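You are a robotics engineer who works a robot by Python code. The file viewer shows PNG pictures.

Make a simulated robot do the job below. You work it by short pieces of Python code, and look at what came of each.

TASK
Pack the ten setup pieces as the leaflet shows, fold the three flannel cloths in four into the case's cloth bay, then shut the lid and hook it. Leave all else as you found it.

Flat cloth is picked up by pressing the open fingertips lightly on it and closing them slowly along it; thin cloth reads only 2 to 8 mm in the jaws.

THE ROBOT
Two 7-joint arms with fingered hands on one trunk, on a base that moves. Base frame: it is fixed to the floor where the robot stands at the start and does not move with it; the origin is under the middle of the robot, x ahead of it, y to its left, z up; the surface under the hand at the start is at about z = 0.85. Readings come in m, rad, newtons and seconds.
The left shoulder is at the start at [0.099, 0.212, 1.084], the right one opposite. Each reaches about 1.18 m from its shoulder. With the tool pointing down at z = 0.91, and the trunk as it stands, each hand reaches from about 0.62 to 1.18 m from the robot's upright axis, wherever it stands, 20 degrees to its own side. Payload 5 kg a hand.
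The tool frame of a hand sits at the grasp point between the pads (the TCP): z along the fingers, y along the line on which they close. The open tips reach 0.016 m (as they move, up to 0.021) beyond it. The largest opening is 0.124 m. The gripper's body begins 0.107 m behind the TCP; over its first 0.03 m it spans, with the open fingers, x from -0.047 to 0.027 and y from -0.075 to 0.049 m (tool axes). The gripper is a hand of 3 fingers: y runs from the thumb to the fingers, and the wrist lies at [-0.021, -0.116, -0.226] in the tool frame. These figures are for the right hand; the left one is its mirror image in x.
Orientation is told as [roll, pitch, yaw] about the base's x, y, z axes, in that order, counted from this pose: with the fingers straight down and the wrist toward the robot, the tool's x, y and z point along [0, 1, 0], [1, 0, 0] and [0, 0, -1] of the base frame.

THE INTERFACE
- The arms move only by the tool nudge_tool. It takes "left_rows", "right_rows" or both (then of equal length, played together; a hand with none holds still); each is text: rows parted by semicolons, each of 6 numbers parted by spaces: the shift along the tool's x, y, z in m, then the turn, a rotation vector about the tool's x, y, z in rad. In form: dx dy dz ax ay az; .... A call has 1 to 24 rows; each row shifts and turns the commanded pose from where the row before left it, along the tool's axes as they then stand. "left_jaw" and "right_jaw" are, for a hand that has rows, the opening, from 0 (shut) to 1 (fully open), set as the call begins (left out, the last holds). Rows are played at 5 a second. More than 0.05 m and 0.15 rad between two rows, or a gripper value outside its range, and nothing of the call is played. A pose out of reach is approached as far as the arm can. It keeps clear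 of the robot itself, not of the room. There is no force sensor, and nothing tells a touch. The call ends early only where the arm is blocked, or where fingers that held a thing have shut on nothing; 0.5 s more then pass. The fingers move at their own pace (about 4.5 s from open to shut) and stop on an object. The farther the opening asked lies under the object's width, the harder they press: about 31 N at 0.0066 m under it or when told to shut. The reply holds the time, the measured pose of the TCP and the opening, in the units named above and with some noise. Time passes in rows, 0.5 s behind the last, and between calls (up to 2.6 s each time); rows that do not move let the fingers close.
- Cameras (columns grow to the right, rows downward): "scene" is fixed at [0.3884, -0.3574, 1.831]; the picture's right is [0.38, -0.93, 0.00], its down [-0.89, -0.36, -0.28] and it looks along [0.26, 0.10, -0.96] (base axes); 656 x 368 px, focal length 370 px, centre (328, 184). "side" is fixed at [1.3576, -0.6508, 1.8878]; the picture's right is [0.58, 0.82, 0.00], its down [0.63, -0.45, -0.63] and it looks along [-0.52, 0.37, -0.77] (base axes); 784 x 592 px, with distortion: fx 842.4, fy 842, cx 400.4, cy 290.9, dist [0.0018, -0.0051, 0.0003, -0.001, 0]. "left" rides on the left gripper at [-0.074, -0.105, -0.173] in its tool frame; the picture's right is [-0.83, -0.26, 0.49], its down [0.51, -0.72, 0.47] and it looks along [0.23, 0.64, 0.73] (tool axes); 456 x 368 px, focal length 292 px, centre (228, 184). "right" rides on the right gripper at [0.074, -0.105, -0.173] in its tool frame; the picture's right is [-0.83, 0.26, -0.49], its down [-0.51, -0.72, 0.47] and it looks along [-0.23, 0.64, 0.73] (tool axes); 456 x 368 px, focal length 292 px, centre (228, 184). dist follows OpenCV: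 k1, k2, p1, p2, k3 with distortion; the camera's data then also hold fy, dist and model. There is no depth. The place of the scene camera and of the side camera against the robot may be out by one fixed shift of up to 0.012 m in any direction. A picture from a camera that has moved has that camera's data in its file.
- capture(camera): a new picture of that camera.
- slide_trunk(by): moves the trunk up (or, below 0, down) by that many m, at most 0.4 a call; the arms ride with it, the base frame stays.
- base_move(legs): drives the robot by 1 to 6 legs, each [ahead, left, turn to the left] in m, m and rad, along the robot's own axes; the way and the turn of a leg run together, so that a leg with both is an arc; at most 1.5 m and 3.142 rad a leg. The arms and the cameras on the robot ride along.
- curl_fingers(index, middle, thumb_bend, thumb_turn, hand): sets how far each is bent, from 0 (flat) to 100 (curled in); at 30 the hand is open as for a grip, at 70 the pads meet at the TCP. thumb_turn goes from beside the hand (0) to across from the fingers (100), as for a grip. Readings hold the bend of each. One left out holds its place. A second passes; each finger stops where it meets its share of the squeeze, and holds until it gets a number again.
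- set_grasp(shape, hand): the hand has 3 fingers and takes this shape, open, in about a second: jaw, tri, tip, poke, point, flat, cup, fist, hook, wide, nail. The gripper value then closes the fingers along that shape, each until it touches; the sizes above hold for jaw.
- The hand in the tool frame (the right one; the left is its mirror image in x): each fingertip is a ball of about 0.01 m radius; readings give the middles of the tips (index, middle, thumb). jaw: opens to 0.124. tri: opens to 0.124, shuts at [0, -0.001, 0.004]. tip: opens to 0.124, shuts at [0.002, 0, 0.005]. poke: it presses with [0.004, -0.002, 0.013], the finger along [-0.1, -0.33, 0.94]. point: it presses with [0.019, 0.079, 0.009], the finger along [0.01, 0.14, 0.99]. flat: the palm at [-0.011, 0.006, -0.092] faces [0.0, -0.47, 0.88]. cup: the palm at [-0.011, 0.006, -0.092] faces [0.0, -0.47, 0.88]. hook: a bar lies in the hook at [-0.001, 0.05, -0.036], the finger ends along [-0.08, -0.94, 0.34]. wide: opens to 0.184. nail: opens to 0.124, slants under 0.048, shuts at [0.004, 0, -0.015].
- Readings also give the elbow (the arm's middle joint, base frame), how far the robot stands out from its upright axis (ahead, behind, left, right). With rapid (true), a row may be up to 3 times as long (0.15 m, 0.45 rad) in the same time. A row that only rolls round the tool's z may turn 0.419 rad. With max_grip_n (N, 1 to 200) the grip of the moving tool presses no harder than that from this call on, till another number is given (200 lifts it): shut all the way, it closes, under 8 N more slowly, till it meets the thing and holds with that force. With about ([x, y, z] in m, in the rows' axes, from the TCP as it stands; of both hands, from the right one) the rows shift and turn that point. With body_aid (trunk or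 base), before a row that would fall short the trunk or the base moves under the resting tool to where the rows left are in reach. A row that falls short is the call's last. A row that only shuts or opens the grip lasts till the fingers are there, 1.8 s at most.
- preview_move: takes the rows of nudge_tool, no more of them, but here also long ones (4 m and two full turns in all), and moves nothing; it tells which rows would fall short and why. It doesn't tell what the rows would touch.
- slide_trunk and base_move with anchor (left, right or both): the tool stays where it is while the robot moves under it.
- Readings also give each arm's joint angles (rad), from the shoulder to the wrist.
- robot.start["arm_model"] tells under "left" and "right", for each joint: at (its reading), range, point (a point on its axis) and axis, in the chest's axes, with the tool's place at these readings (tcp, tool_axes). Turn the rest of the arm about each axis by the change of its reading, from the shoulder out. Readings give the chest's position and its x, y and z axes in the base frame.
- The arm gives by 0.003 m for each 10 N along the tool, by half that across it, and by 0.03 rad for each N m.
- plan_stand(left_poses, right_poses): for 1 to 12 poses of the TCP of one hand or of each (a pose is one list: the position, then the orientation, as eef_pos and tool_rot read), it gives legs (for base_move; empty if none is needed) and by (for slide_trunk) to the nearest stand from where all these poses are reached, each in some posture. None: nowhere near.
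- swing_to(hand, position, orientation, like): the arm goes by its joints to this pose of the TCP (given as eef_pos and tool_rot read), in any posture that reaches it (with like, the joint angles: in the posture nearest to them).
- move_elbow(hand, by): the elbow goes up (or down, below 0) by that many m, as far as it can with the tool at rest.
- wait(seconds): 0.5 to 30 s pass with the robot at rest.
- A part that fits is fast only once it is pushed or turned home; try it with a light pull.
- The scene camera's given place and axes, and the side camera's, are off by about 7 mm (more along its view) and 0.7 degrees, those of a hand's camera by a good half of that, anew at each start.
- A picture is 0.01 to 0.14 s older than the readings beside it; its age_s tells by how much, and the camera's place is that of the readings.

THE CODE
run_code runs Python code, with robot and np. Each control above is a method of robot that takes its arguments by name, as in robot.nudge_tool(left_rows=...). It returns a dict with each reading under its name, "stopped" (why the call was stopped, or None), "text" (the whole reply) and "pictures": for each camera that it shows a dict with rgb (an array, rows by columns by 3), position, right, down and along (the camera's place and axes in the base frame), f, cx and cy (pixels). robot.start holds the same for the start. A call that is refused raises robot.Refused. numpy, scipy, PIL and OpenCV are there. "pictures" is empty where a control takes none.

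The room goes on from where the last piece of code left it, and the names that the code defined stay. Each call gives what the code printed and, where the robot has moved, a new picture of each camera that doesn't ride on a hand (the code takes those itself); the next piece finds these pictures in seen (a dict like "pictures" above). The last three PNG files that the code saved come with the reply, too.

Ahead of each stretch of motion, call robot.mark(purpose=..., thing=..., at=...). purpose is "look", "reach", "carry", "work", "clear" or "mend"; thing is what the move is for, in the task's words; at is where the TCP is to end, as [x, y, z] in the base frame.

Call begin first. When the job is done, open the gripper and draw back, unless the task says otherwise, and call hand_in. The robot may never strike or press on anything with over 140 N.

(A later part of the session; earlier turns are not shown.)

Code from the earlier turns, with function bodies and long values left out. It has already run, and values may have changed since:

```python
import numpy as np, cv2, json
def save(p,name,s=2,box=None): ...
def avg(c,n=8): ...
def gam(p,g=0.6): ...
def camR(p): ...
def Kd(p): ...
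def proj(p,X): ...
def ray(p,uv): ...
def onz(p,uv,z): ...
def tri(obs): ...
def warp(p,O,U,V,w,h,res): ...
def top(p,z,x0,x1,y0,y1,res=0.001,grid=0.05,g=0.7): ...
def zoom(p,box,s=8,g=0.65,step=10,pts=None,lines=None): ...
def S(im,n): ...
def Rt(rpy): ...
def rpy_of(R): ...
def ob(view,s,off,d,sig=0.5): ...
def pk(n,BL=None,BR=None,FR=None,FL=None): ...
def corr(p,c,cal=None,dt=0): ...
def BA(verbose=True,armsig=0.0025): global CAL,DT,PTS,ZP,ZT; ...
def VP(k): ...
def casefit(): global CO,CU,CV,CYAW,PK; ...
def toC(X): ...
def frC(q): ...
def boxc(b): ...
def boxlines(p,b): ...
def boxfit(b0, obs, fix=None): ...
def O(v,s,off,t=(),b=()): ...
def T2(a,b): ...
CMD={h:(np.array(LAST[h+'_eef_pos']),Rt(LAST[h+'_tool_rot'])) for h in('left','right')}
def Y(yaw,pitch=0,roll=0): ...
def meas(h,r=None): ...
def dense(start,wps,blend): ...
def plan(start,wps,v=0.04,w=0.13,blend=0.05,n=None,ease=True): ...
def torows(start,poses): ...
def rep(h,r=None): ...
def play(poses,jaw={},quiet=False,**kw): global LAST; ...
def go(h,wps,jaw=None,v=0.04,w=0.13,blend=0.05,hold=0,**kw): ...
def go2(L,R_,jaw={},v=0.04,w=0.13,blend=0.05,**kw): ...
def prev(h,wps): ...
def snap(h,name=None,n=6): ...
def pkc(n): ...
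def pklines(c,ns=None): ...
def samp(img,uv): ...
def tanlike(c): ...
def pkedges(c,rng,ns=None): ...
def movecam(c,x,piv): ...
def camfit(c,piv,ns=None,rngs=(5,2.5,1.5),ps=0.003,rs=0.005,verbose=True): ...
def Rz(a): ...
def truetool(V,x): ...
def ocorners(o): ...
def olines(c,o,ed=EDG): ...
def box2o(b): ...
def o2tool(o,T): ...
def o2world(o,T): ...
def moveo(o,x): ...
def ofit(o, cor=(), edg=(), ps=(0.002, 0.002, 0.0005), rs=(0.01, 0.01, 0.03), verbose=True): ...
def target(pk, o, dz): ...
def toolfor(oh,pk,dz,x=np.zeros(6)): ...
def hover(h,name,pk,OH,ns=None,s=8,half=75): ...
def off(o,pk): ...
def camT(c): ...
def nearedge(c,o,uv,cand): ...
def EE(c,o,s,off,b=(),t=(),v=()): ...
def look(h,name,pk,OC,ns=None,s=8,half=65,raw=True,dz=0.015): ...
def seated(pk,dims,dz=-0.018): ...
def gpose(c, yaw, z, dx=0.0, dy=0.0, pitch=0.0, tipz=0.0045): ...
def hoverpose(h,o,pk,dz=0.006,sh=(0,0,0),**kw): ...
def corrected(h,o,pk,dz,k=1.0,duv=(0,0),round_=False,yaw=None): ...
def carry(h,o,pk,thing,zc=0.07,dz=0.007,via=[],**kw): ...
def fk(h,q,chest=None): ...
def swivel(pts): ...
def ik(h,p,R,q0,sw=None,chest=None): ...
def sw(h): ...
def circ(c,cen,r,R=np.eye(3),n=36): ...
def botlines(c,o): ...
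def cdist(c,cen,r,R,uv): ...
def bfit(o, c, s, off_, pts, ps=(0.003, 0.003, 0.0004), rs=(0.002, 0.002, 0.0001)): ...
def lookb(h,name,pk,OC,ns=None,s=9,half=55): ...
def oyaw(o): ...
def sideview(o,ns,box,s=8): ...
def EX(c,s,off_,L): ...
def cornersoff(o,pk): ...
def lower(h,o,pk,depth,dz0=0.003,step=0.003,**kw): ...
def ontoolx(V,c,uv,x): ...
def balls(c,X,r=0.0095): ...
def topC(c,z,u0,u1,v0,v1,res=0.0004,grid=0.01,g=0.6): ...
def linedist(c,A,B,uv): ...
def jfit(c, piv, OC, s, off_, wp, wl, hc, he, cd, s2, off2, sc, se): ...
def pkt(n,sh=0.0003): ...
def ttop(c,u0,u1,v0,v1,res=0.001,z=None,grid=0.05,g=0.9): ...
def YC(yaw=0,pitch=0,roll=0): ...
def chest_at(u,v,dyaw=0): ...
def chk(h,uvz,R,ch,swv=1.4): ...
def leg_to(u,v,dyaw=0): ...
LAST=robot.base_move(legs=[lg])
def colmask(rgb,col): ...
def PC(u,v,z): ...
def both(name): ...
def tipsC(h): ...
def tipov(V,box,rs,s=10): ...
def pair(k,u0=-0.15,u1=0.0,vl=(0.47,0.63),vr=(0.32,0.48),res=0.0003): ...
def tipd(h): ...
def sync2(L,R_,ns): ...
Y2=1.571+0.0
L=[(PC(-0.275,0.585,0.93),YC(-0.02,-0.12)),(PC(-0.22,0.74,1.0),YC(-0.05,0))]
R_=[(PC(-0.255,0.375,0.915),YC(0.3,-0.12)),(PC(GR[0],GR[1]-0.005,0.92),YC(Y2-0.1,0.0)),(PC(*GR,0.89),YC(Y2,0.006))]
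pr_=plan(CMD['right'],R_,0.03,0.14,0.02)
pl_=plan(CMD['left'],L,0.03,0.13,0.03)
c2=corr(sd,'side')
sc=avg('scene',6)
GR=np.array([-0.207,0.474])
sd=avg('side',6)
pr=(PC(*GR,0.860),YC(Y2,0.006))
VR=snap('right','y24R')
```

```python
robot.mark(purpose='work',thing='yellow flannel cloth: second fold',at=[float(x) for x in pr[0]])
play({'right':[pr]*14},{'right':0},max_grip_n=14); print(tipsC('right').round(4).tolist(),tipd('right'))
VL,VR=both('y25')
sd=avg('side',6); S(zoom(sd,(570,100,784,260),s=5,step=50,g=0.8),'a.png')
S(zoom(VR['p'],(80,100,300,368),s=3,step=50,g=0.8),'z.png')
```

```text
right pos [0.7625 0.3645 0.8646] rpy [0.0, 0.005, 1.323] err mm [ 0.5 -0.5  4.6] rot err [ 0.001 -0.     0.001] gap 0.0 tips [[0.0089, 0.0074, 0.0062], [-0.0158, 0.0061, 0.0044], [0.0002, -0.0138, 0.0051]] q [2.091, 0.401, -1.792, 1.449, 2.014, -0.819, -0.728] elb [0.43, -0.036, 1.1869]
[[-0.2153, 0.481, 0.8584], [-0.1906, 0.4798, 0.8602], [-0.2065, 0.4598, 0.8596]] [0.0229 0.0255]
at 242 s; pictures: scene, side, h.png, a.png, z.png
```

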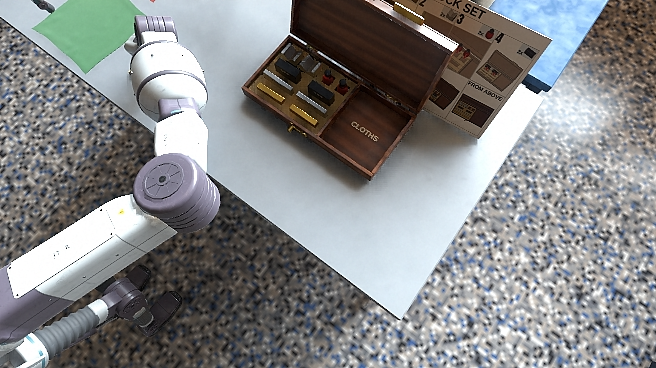

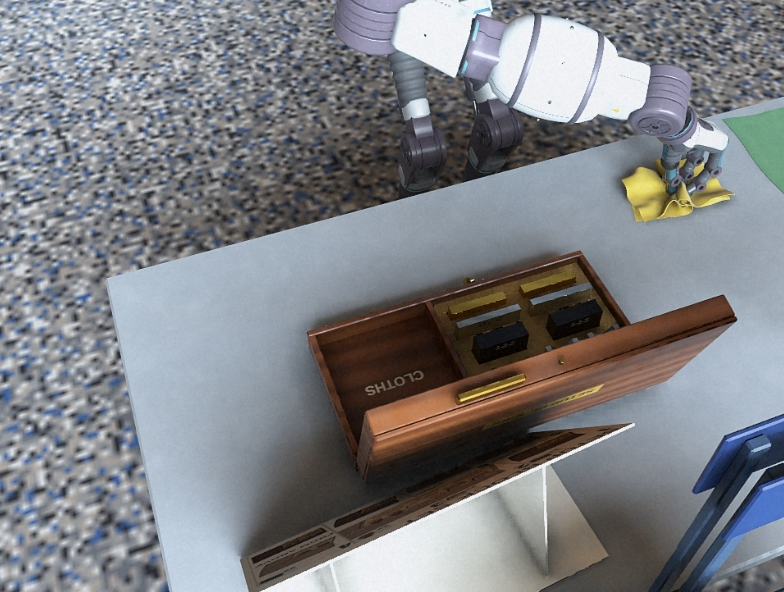

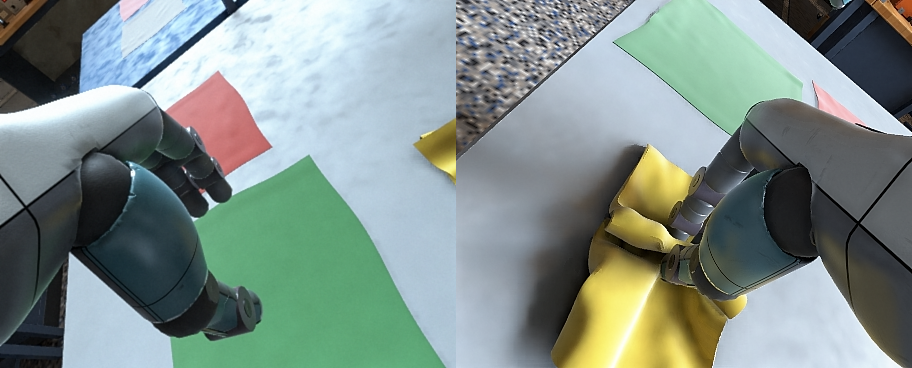

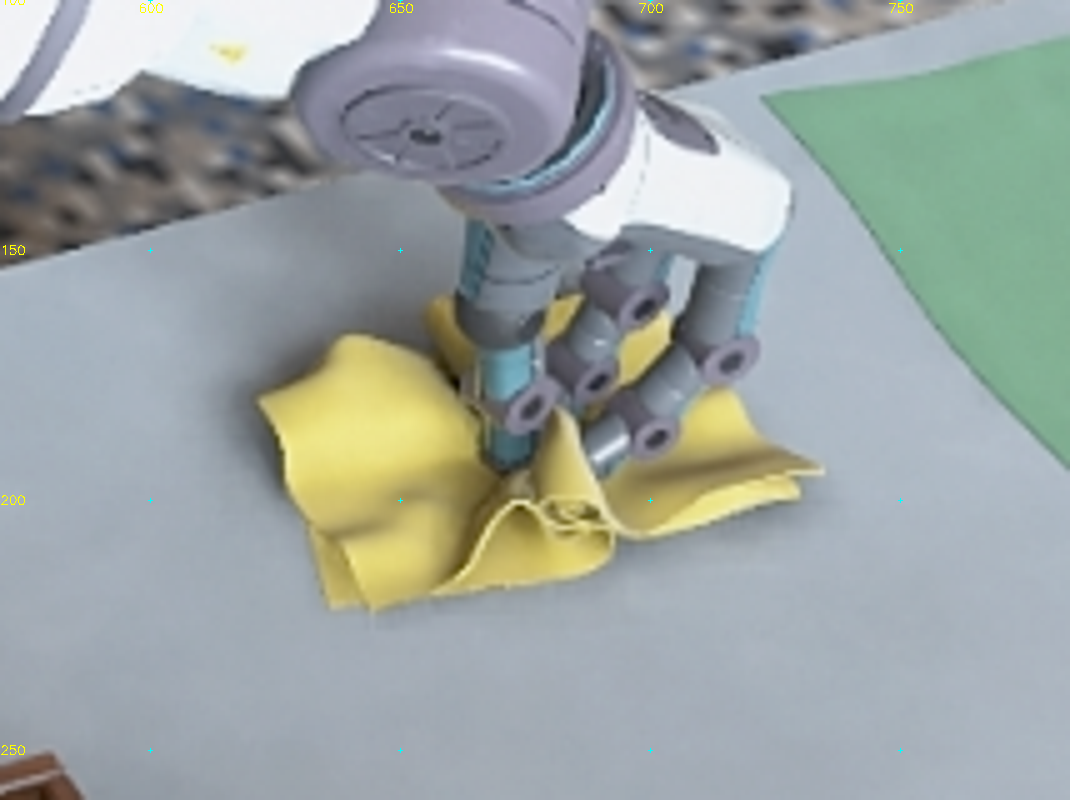

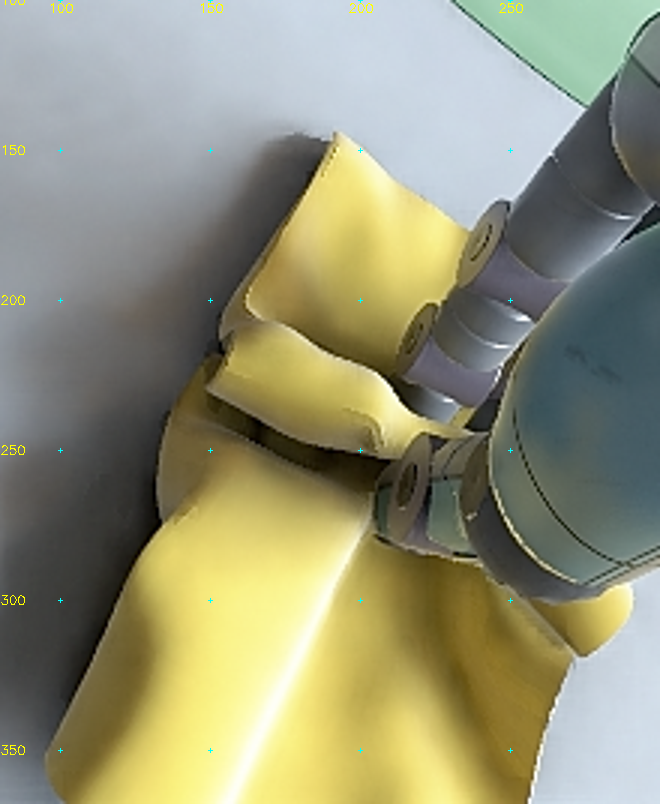

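```python
robot.mark(purpose='carry',thing='yellow flannel cloth to the cloth bay',at=[float(x) for x in PC(0,-0.145,0.885)])
go('right',[(PC(*GR,0.93),YC(Y2,0.0)),(PC(-0.17,0.44,1.035),YC(Y2,0.0))],v=0.02); print(tipd('right'))
VL,VR=both('y26')
sd=avg('side',6); S(zoom(sd,(600,90,784,260),s=5,step=50,g=0.8),'a.png')
sc=avg('scene',6); S(zoom(sc,(110,0,230,110),s=7,step=50,g=0.9),'z.png')
```

```text
right pos [0.7902 0.322  1.0358] rpy [0.003, -0.004, 1.321] err mm [ 0.8 -0.9  0.8] rot err [ 0.005  0.002 -0.001] gap 0.0 tips [[0.0079, 0.0064, 0.0068], [-0.0159, 0.0071, 0.0055], [0.0002, -0.0138, 0.0051]] q [2.251, 0.433, -1.682, 1.367, 2.15, -1.052, -0.761] elb [0.417, -0.047, 1.263]
[0.0217 0.0264]
at 245 s; pictures: scene, side, h.png, a.png, z.png
```

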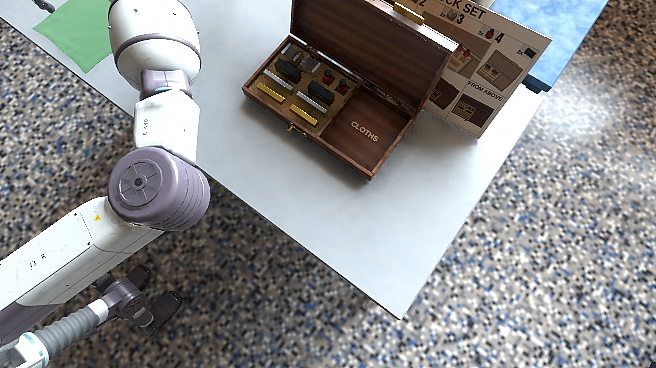

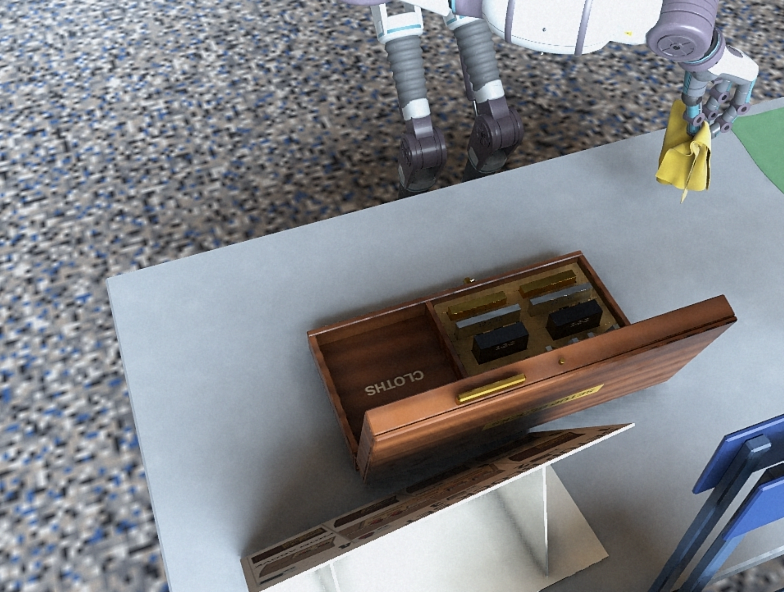

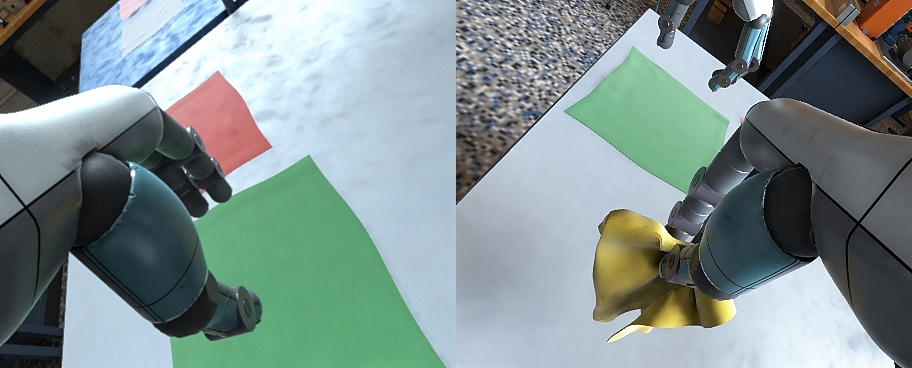

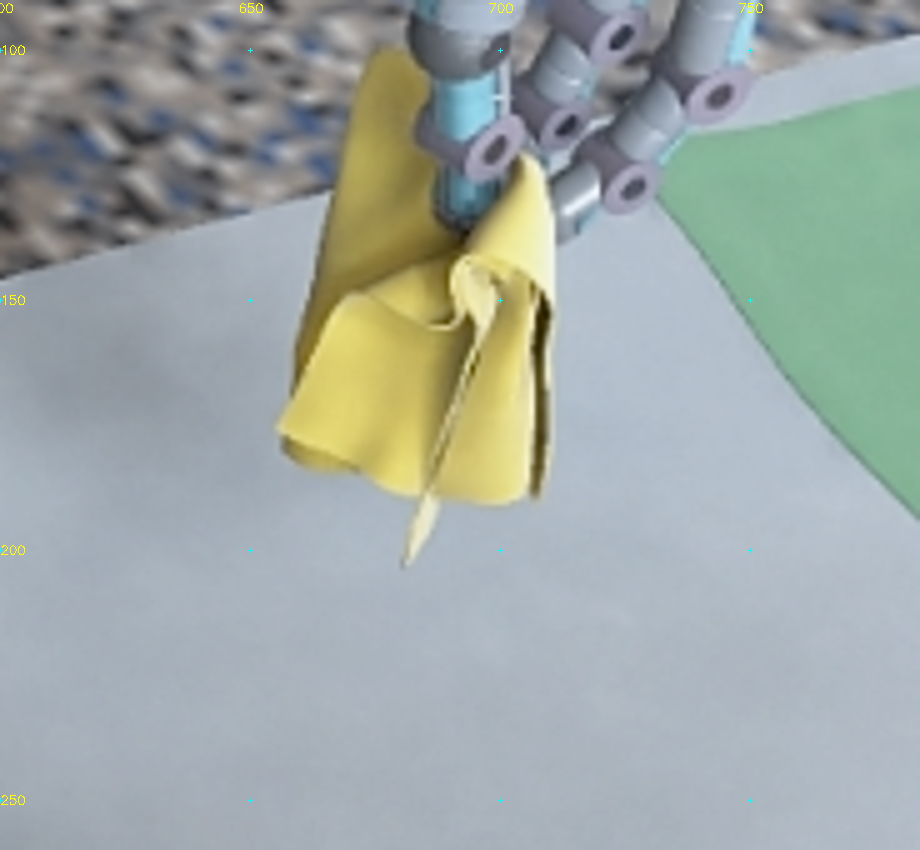

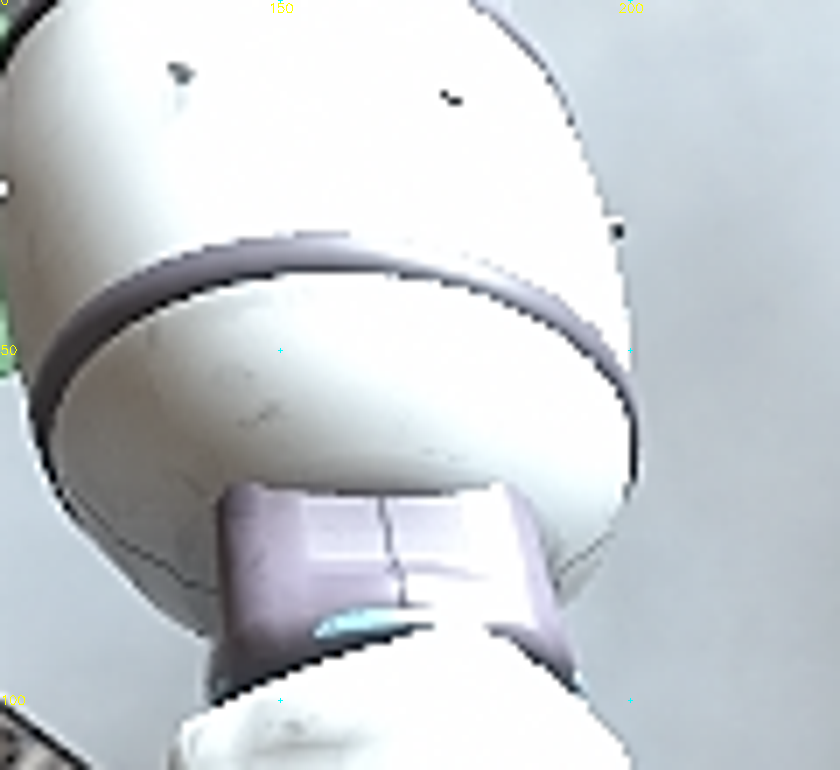

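```python
S(zoom(VR['p'],(120,190,300,360),s=6,step=50,g=0.6),'z.png')
c2=corr(sd,'side'); cR=corr(VR['p'],'right')
for a,b in(((681,203.5),(151.5,342.5)),((656,176),(280,305)),((680,99),(160,209))):
    X,r=tri([(c2,a),(cR,b)]); print(toC(X).round(3),r)
```

```text
[-0.148  0.408  0.893] [array([-13.4,   0.8]), array([ 17.9, -14.7])]
[-0.124  0.384  1.012] [array([ 25.7, -13. ]), array([-34.4,  51. ])]
[-0.226  0.436  1.044] [array([-0.4,  0.1]), array([ 0.6, -0.6])]
at 245 s; pictures: z.png
```

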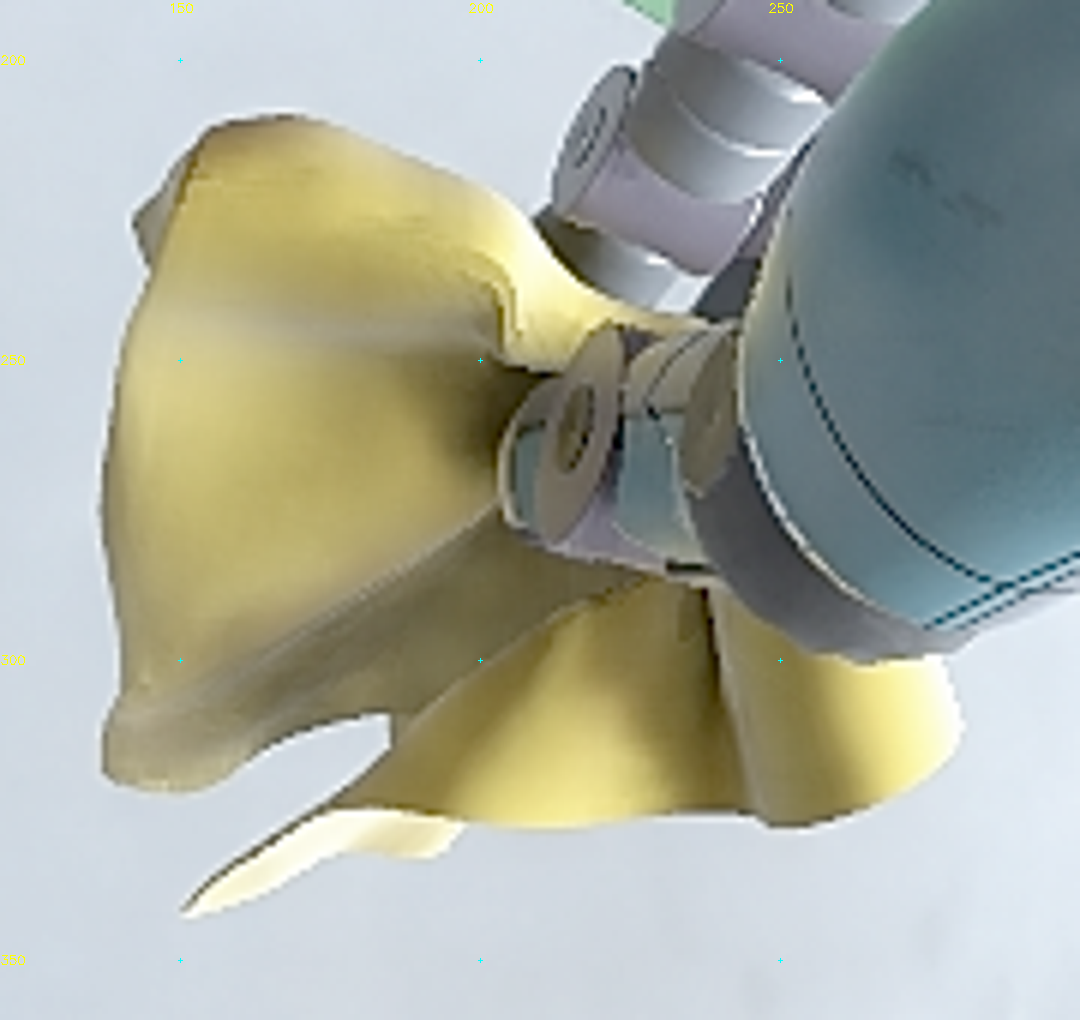

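```python
for st in((-0.95,0.25),(-0.94,0.17),(-0.93,0.10)):
    ch=chest_at(*st); print(st)
    chk('right',(-0.27,-0.20,0.985),YC(0),ch,1.8); chk('right',(0.045,-0.128,0.89),YC(0,0.3),ch,1.8)
```

```text
(-0.95, 0.25)
right (-0.27, -0.2, 0.985) [ 2.97  1.39 -2.5   2.03  1.25 -0.93  0.74] err 0.000 elbow [-0.77 -0.43  1.26]
right (0.045, -0.128, 0.89) [ 2.11  0.54 -1.82  0.7   1.71 -1.09  0.16] err 0.000 elbow [-0.44 -0.18  1.2 ]
(-0.94, 0.17)
right (-0.27, -0.2, 0.985) [ 2.89  1.28 -2.44  2.15  1.16 -0.95  0.98] err 0.000 elbow [-0.73 -0.49  1.29]
right (0.045, -0.128, 0.89) [ 2.13  0.53 -1.82  0.86  1.63 -1.09  0.36] err 0.000 elbow [-0.43 -0.25  1.2 ]
(-0.93, 0.1)
right (-0.27, -0.2, 0.985) [ 2.72  1.2  -2.25  2.22  1.09 -1.04  1.16] err 0.000 elbow [-0.67 -0.55  1.29]
right (0.045, -0.128, 0.89) [ 2.14  0.49 -1.83  0.96  1.57 -1.09  0.5 ] err 0.000 elbow [-0.41 -0.31  1.21]
at 245 s; pictures: none, as the robot has not moved
```

```python
robot.mark(purpose='carry',thing='yellow flannel cloth to the cloth bay',at=[float(x) for x in PC(0.04,-0.128,0.89)])
def drive(u,v,dyaw=0):
    global LAST
    old={h:(CMD[h][0].copy(),CMD[h][1].copy()) for h in CMD}
    LAST=robot.base_move(legs=[leg_to(u,v,dyaw)])
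    for h in('left','right'): CMD[h]=meas(h)
    print('base',toC([*LAST['robot x, y, heading'][:2],0]).round(4),LAST['robot x, y, heading'][2],LAST['stopped'],'L',toC(meas('left')[0]).round(3),'R',toC(meas('right')[0]).round(3))
drive(-0.94,0.19)
W=[(PC(-0.22,0.05,1.025),YC(0.8)),(PC(-0.26,-0.19,0.995),YC(0.0))]
print(prev('right',W))
go('right',W,v=0.03,w=0.11); print(tipd('right'),sw('right'))
VR=snap('right','y27R'); S(VR['p']['rgb'],'h.png')
sd=avg('side',6); S(zoom(sd,(230,170,430,340),s=5,step=50,g=0.8),'a.png')
```

```text
base [-0.9379  0.1874  0.    ] -0.251 None L [-0.189  0.556  1.   ] R [-0.139  0.255  1.036]
every row is in reach
right fingertips at the last pose, as now bent (base frame): [[0.556, -0.259, 0.989], [0.55, -0.282, 0.991], [0.534, -0.261, 0.99]]
right pos [ 0.5473 -0.2648  0.9955] rpy [0.0, -0.002, -0.246] err mm [0.6 0.6 0.5] rot err [-0.    -0.002  0.003] gap 0.0 tips [[0.0079, 0.0064, 0.0068], [-0.0159, 0.0071, 0.0055], [0.0, -0.0131, 0.0047]] q [2.615, 1.34, -2.082, 2.115, 1.175, -1.051, 0.888] elb [0.0253, -0.435, 1.247]
[0.0211 0.0257] -1.670366659563862
at 253 s; pictures: scene, side, h.png, a.png
```

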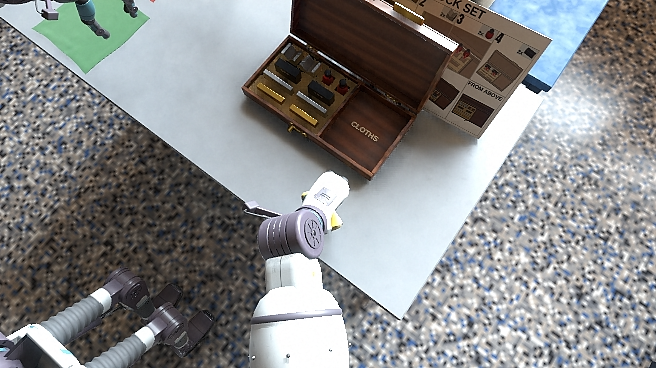

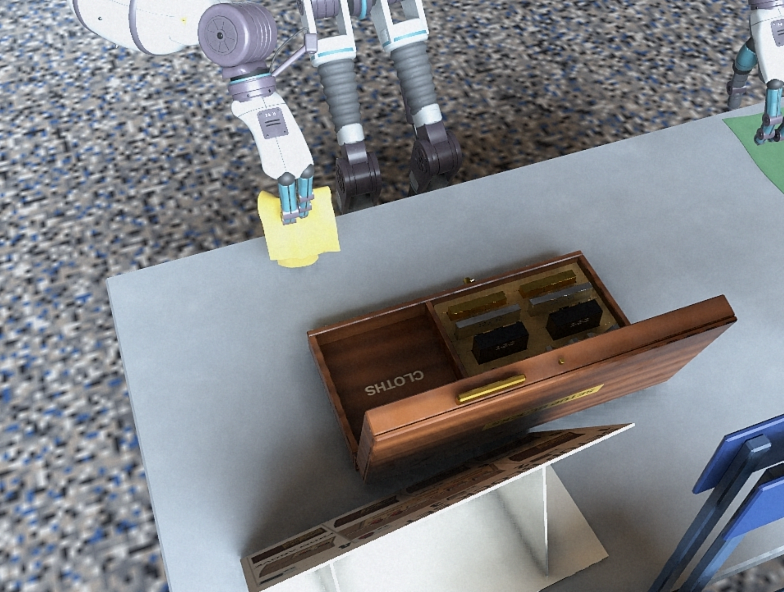

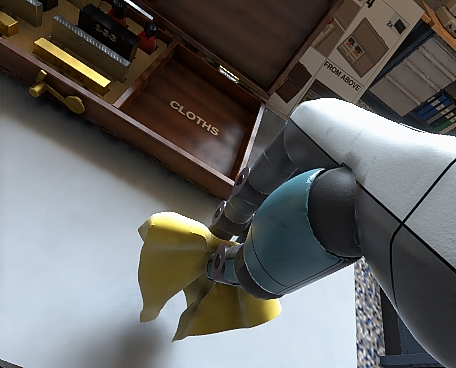

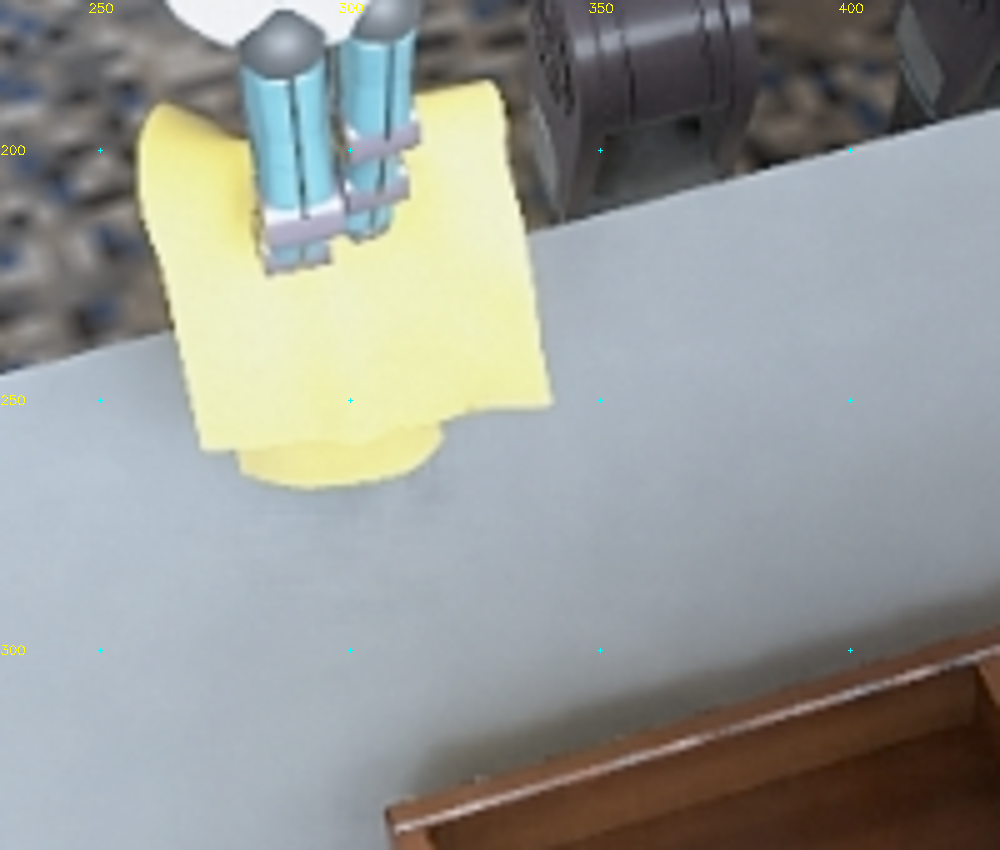

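```python
c2=corr(sd,'side')
def onu(c,px,u):
    o=toC(c['position']); d=toC(onz(c,px,0.8))-o; return o+d*(u-o[0])/d[0]
for px in((270,259.5),(340,251),(295,267.5),(262,191),(328,186)):
    print(px,onu(c2,px,-0.26).round(3),onu(c2,px,-0.275).round(3))
W=[(PC(-0.245,-0.183,0.958),YC(0,0.0)),(PC(-0.185,-0.150,0.932),YC(0,0.08)),(PC(-0.135,-0.128,0.917),YC(0,0.12))]
go('right',W,v=0.016,blend=0.02); print(tipd('right'))
VR=snap('right','y28R'); S(zoom(VR['p'],(60,150,330,368),s=4,step=50,g=0.7),'z.png')
sd=avg('side',6); S(zoom(sd,(250,190,450,360),s=5,step=50,g=0.8),'a.png')
```

```text
(270, 259.5) [-0.26  -0.239  0.896] [-0.275 -0.237  0.879]
(340, 251) [-0.26  -0.126  0.871] [-0.275 -0.122  0.854]
(295, 267.5) [-0.26  -0.202  0.862] [-0.275 -0.199  0.844]
(262, 191) [-0.26  -0.233  1.041] [-0.275 -0.231  1.027]
(328, 186) [-0.26  -0.136  1.018] [-0.275 -0.133  1.004]
right pos [ 0.6838 -0.2359  0.9168] rpy [-0.002, 0.119, -0.246] err mm [ 0.6  0.3 -0.2] rot err [-0.002 -0.     0.004] gap 0.0 tips [[0.0079, 0.0064, 0.0068], [-0.0162, 0.0056, 0.0054], [0.0, -0.0131, 0.0047]] q [2.403, 0.979, -2.046, 1.752, 1.274, -0.951, 0.899] elb [0.194, -0.397, 1.26]
[0.0211 0.0248]
at 256 s; pictures: scene, side, z.png, a.png
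```

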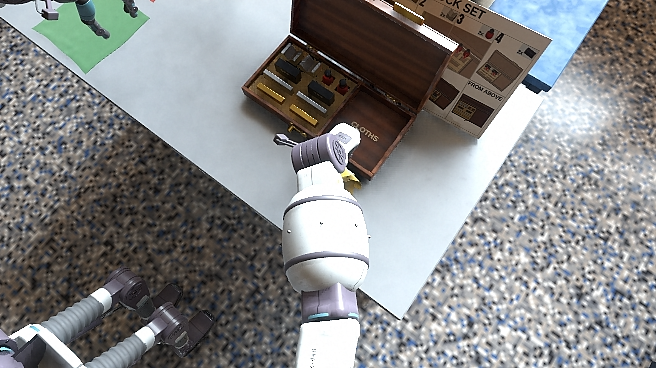

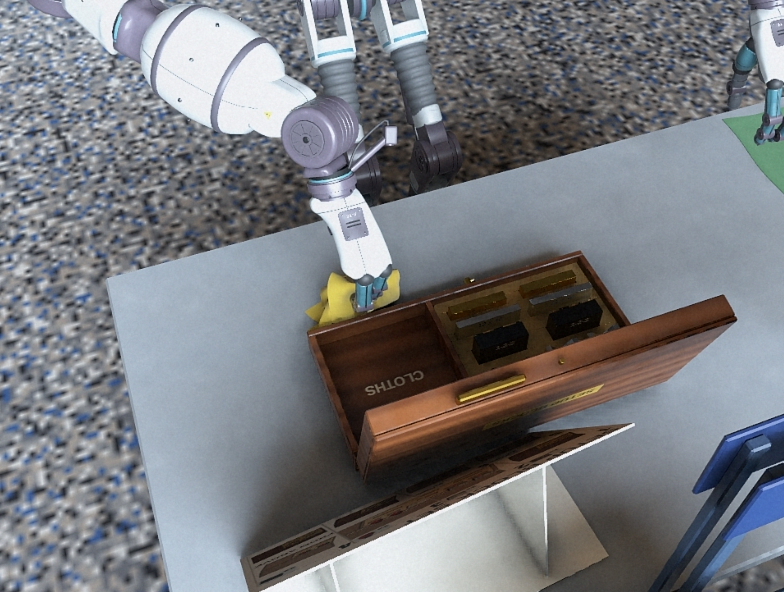

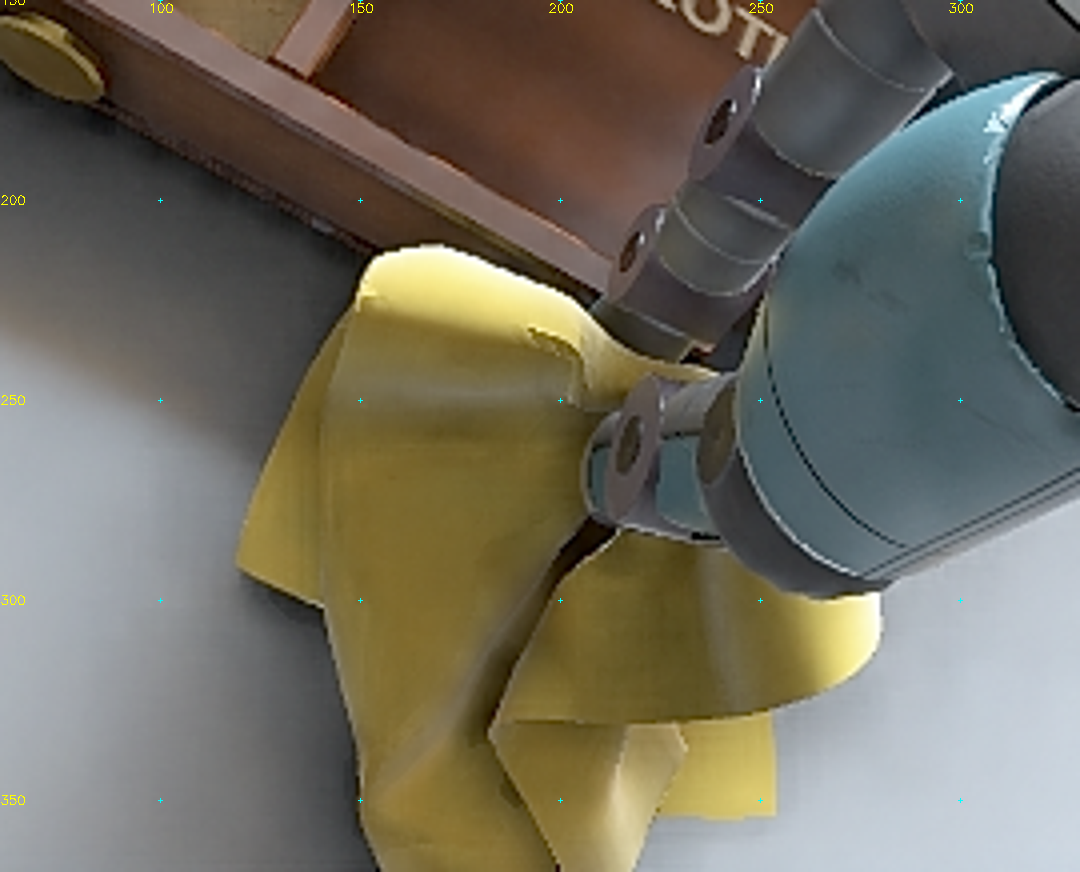

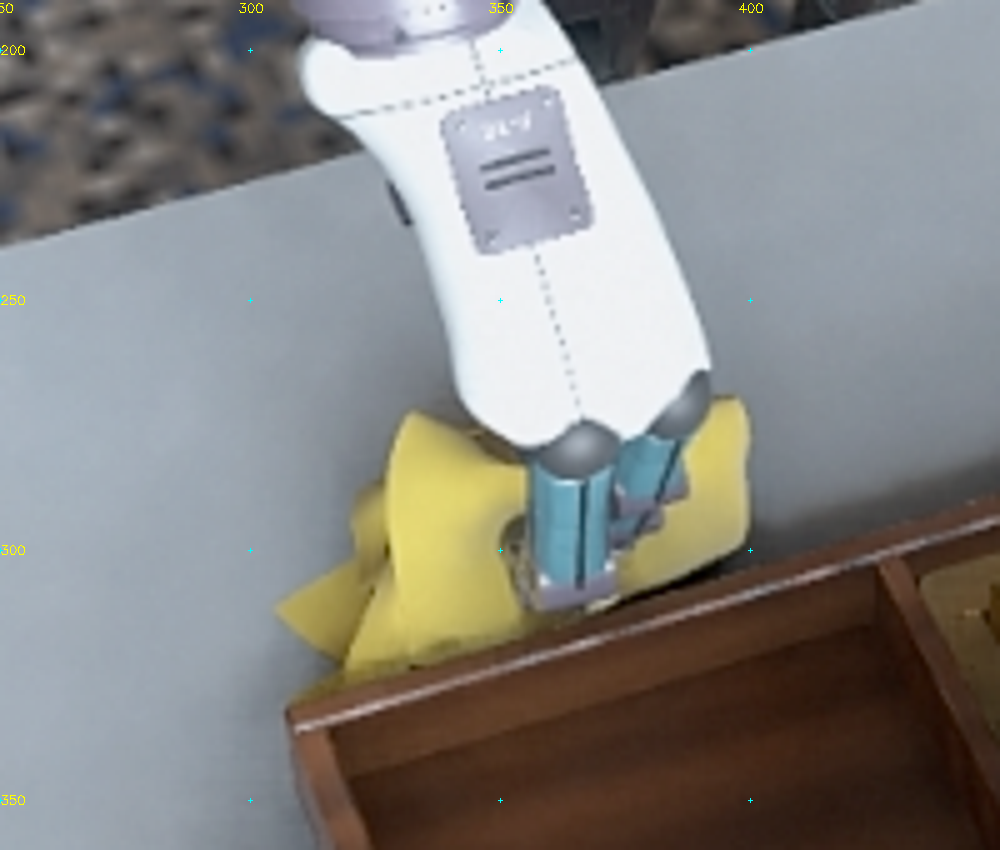

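```python
W=[(PC(-0.06,-0.122,0.919),YC(0,0.16)),(PC(0.024,-0.122,0.915),YC(0,0.2)),(PC(0.029,-0.122,0.894),YC(0,0.2))]
print(prev('right',W))
go('right',W,v=0.016,blend=0.012); print(tipd('right'))
VR=snap('right','y29R'); S(zoom(VR['p'],(60,150,330,368),s=4,step=50,g=0.6),'z.png')
sd=avg('side',6); S(zoom(sd,(290,270,490,440),s=5,step=50,g=0.7),'a.png')
```

```text
every row is in reach
right fingertips at the last pose, as now bent (base frame): [[0.852, -0.264, 0.887], [0.845, -0.287, 0.888], [0.831, -0.267, 0.892]]
right pos [ 0.844  -0.2699  0.8949] rpy [-0.002, 0.199, -0.248] err mm [0.4 0.9 0.9] rot err [-0.002 -0.     0.002] gap 0.0 tips [[0.0079, 0.0064, 0.0068], [-0.0162, 0.0056, 0.0054], [0.0, -0.0131, 0.0047]] q [2.222, 0.632, -1.953, 1.08, 1.595, -0.942, 0.494] elb [0.34, -0.306, 1.2291]
[0.0211 0.0248]
at 259 s; pictures: scene, side, z.png, a.png
```

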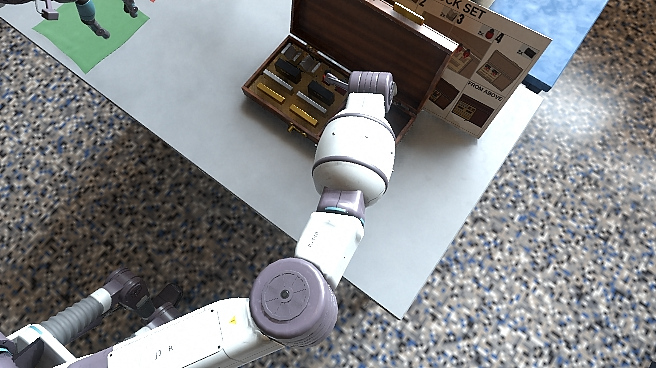

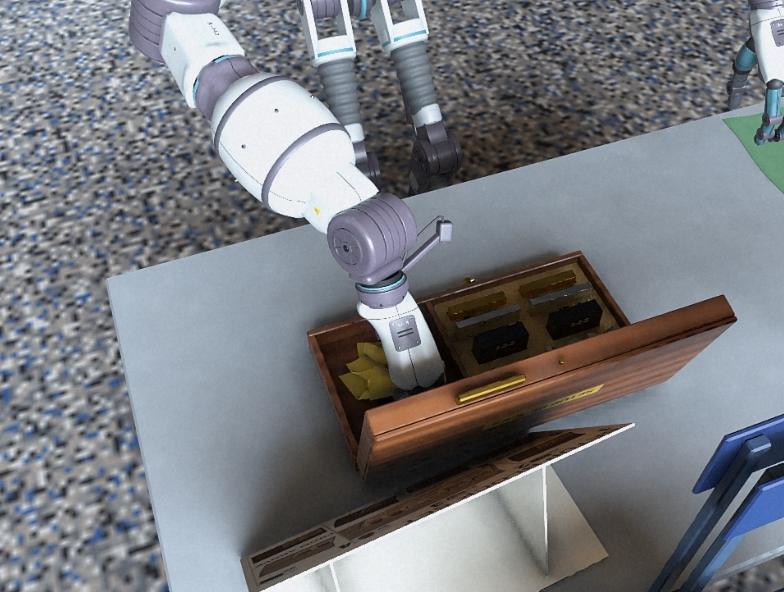

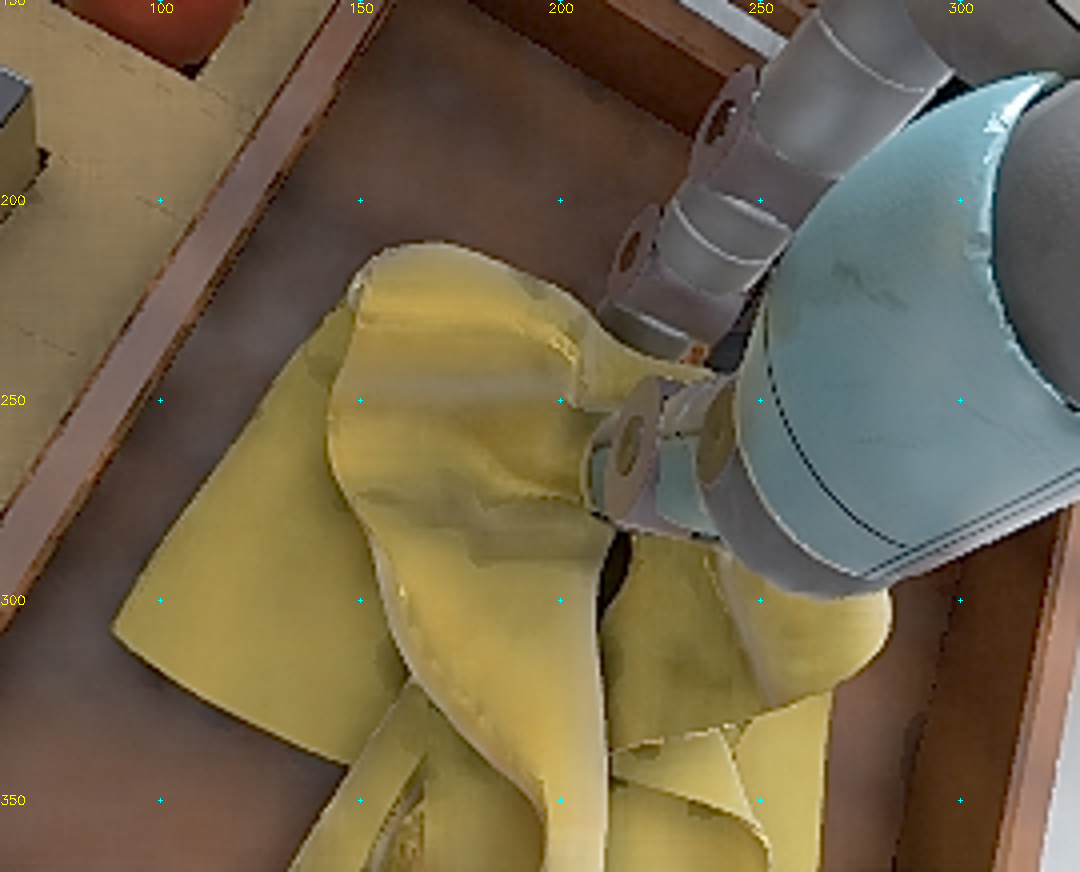

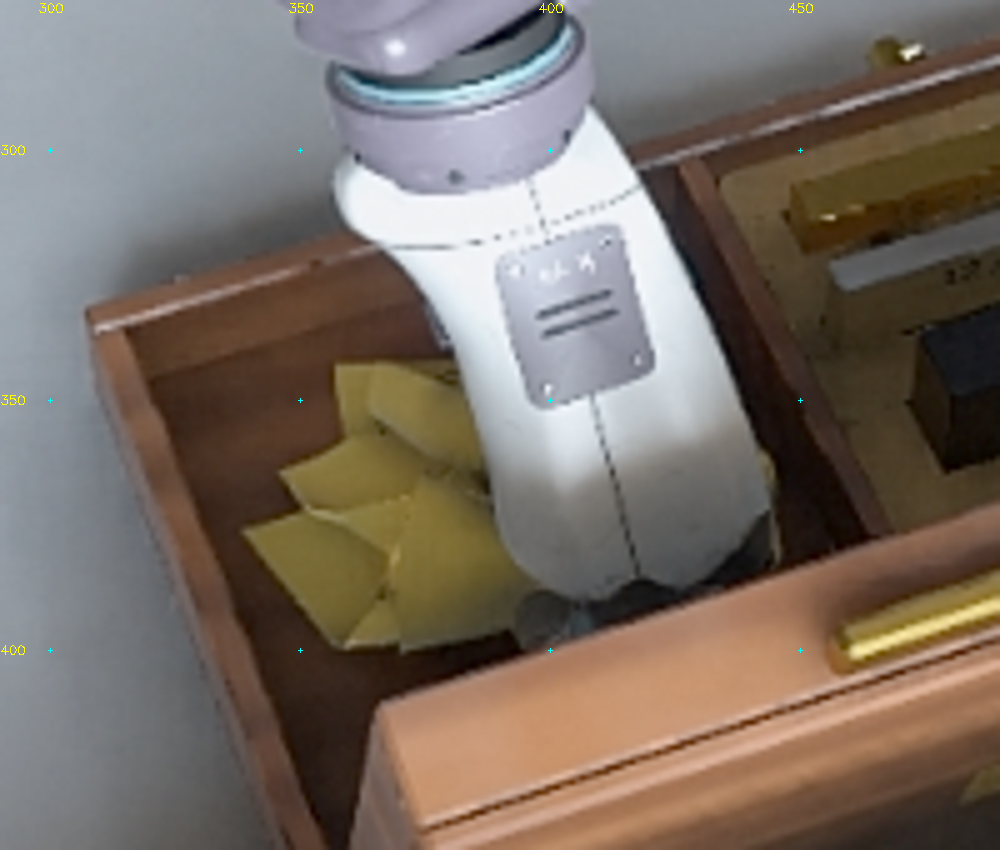

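```python
robot.mark(purpose='clear',thing='yellow flannel cloth',at=[float(x) for x in PC(-0.02,-0.13,0.99)])
p0=CMD['right']
ps=[p0,(PC(0.029,-0.122,0.895),YC(0,0.19)),(PC(0.029,-0.122,0.897),YC(0,0.17)),(PC(0.029,-0.122,0.900),YC(0,0.15)),(PC(0.030,-0.122,0.904),YC(0,0.13)),(PC(0.031,-0.122,0.909),YC(0,0.11)),(PC(0.032,-0.122,0.915),YC(0,0.09))]
ps+=plan(ps[-1],[(PC(0.03,-0.125,0.945),YC(0,0.05)),(PC(-0.01,-0.17,0.985),YC(0,0.0))],v=0.02)
play({'right':ps},{'right':0.065})
VR=snap('right','y30R'); S(zoom(VR['p'],(0,130,300,368),s=4,step=50,g=0.6),'z.png')
sd=avg('side',6); S(zoom(sd,(290,270,490,440),s=5,step=50,g=0.7),'a.png')
```

```text
right pos [ 0.7941 -0.3063  0.9853] rpy [-0.003, 0.002, -0.251] err mm [0.1 1.4 0.3] rot err [-0.002  0.003 -0.002] gap 0.0651 tips [[0.0093, 0.0423, 0.0051], [-0.0147, 0.0432, 0.0053], [0.0004, -0.0442, 0.0026]] q [2.37, 0.859, -1.977, 1.407, 1.393, -0.866, 0.667] elb [0.2452, -0.3698, 1.2751]
at 263 s; pictures: scene, side, z.png, a.png
```

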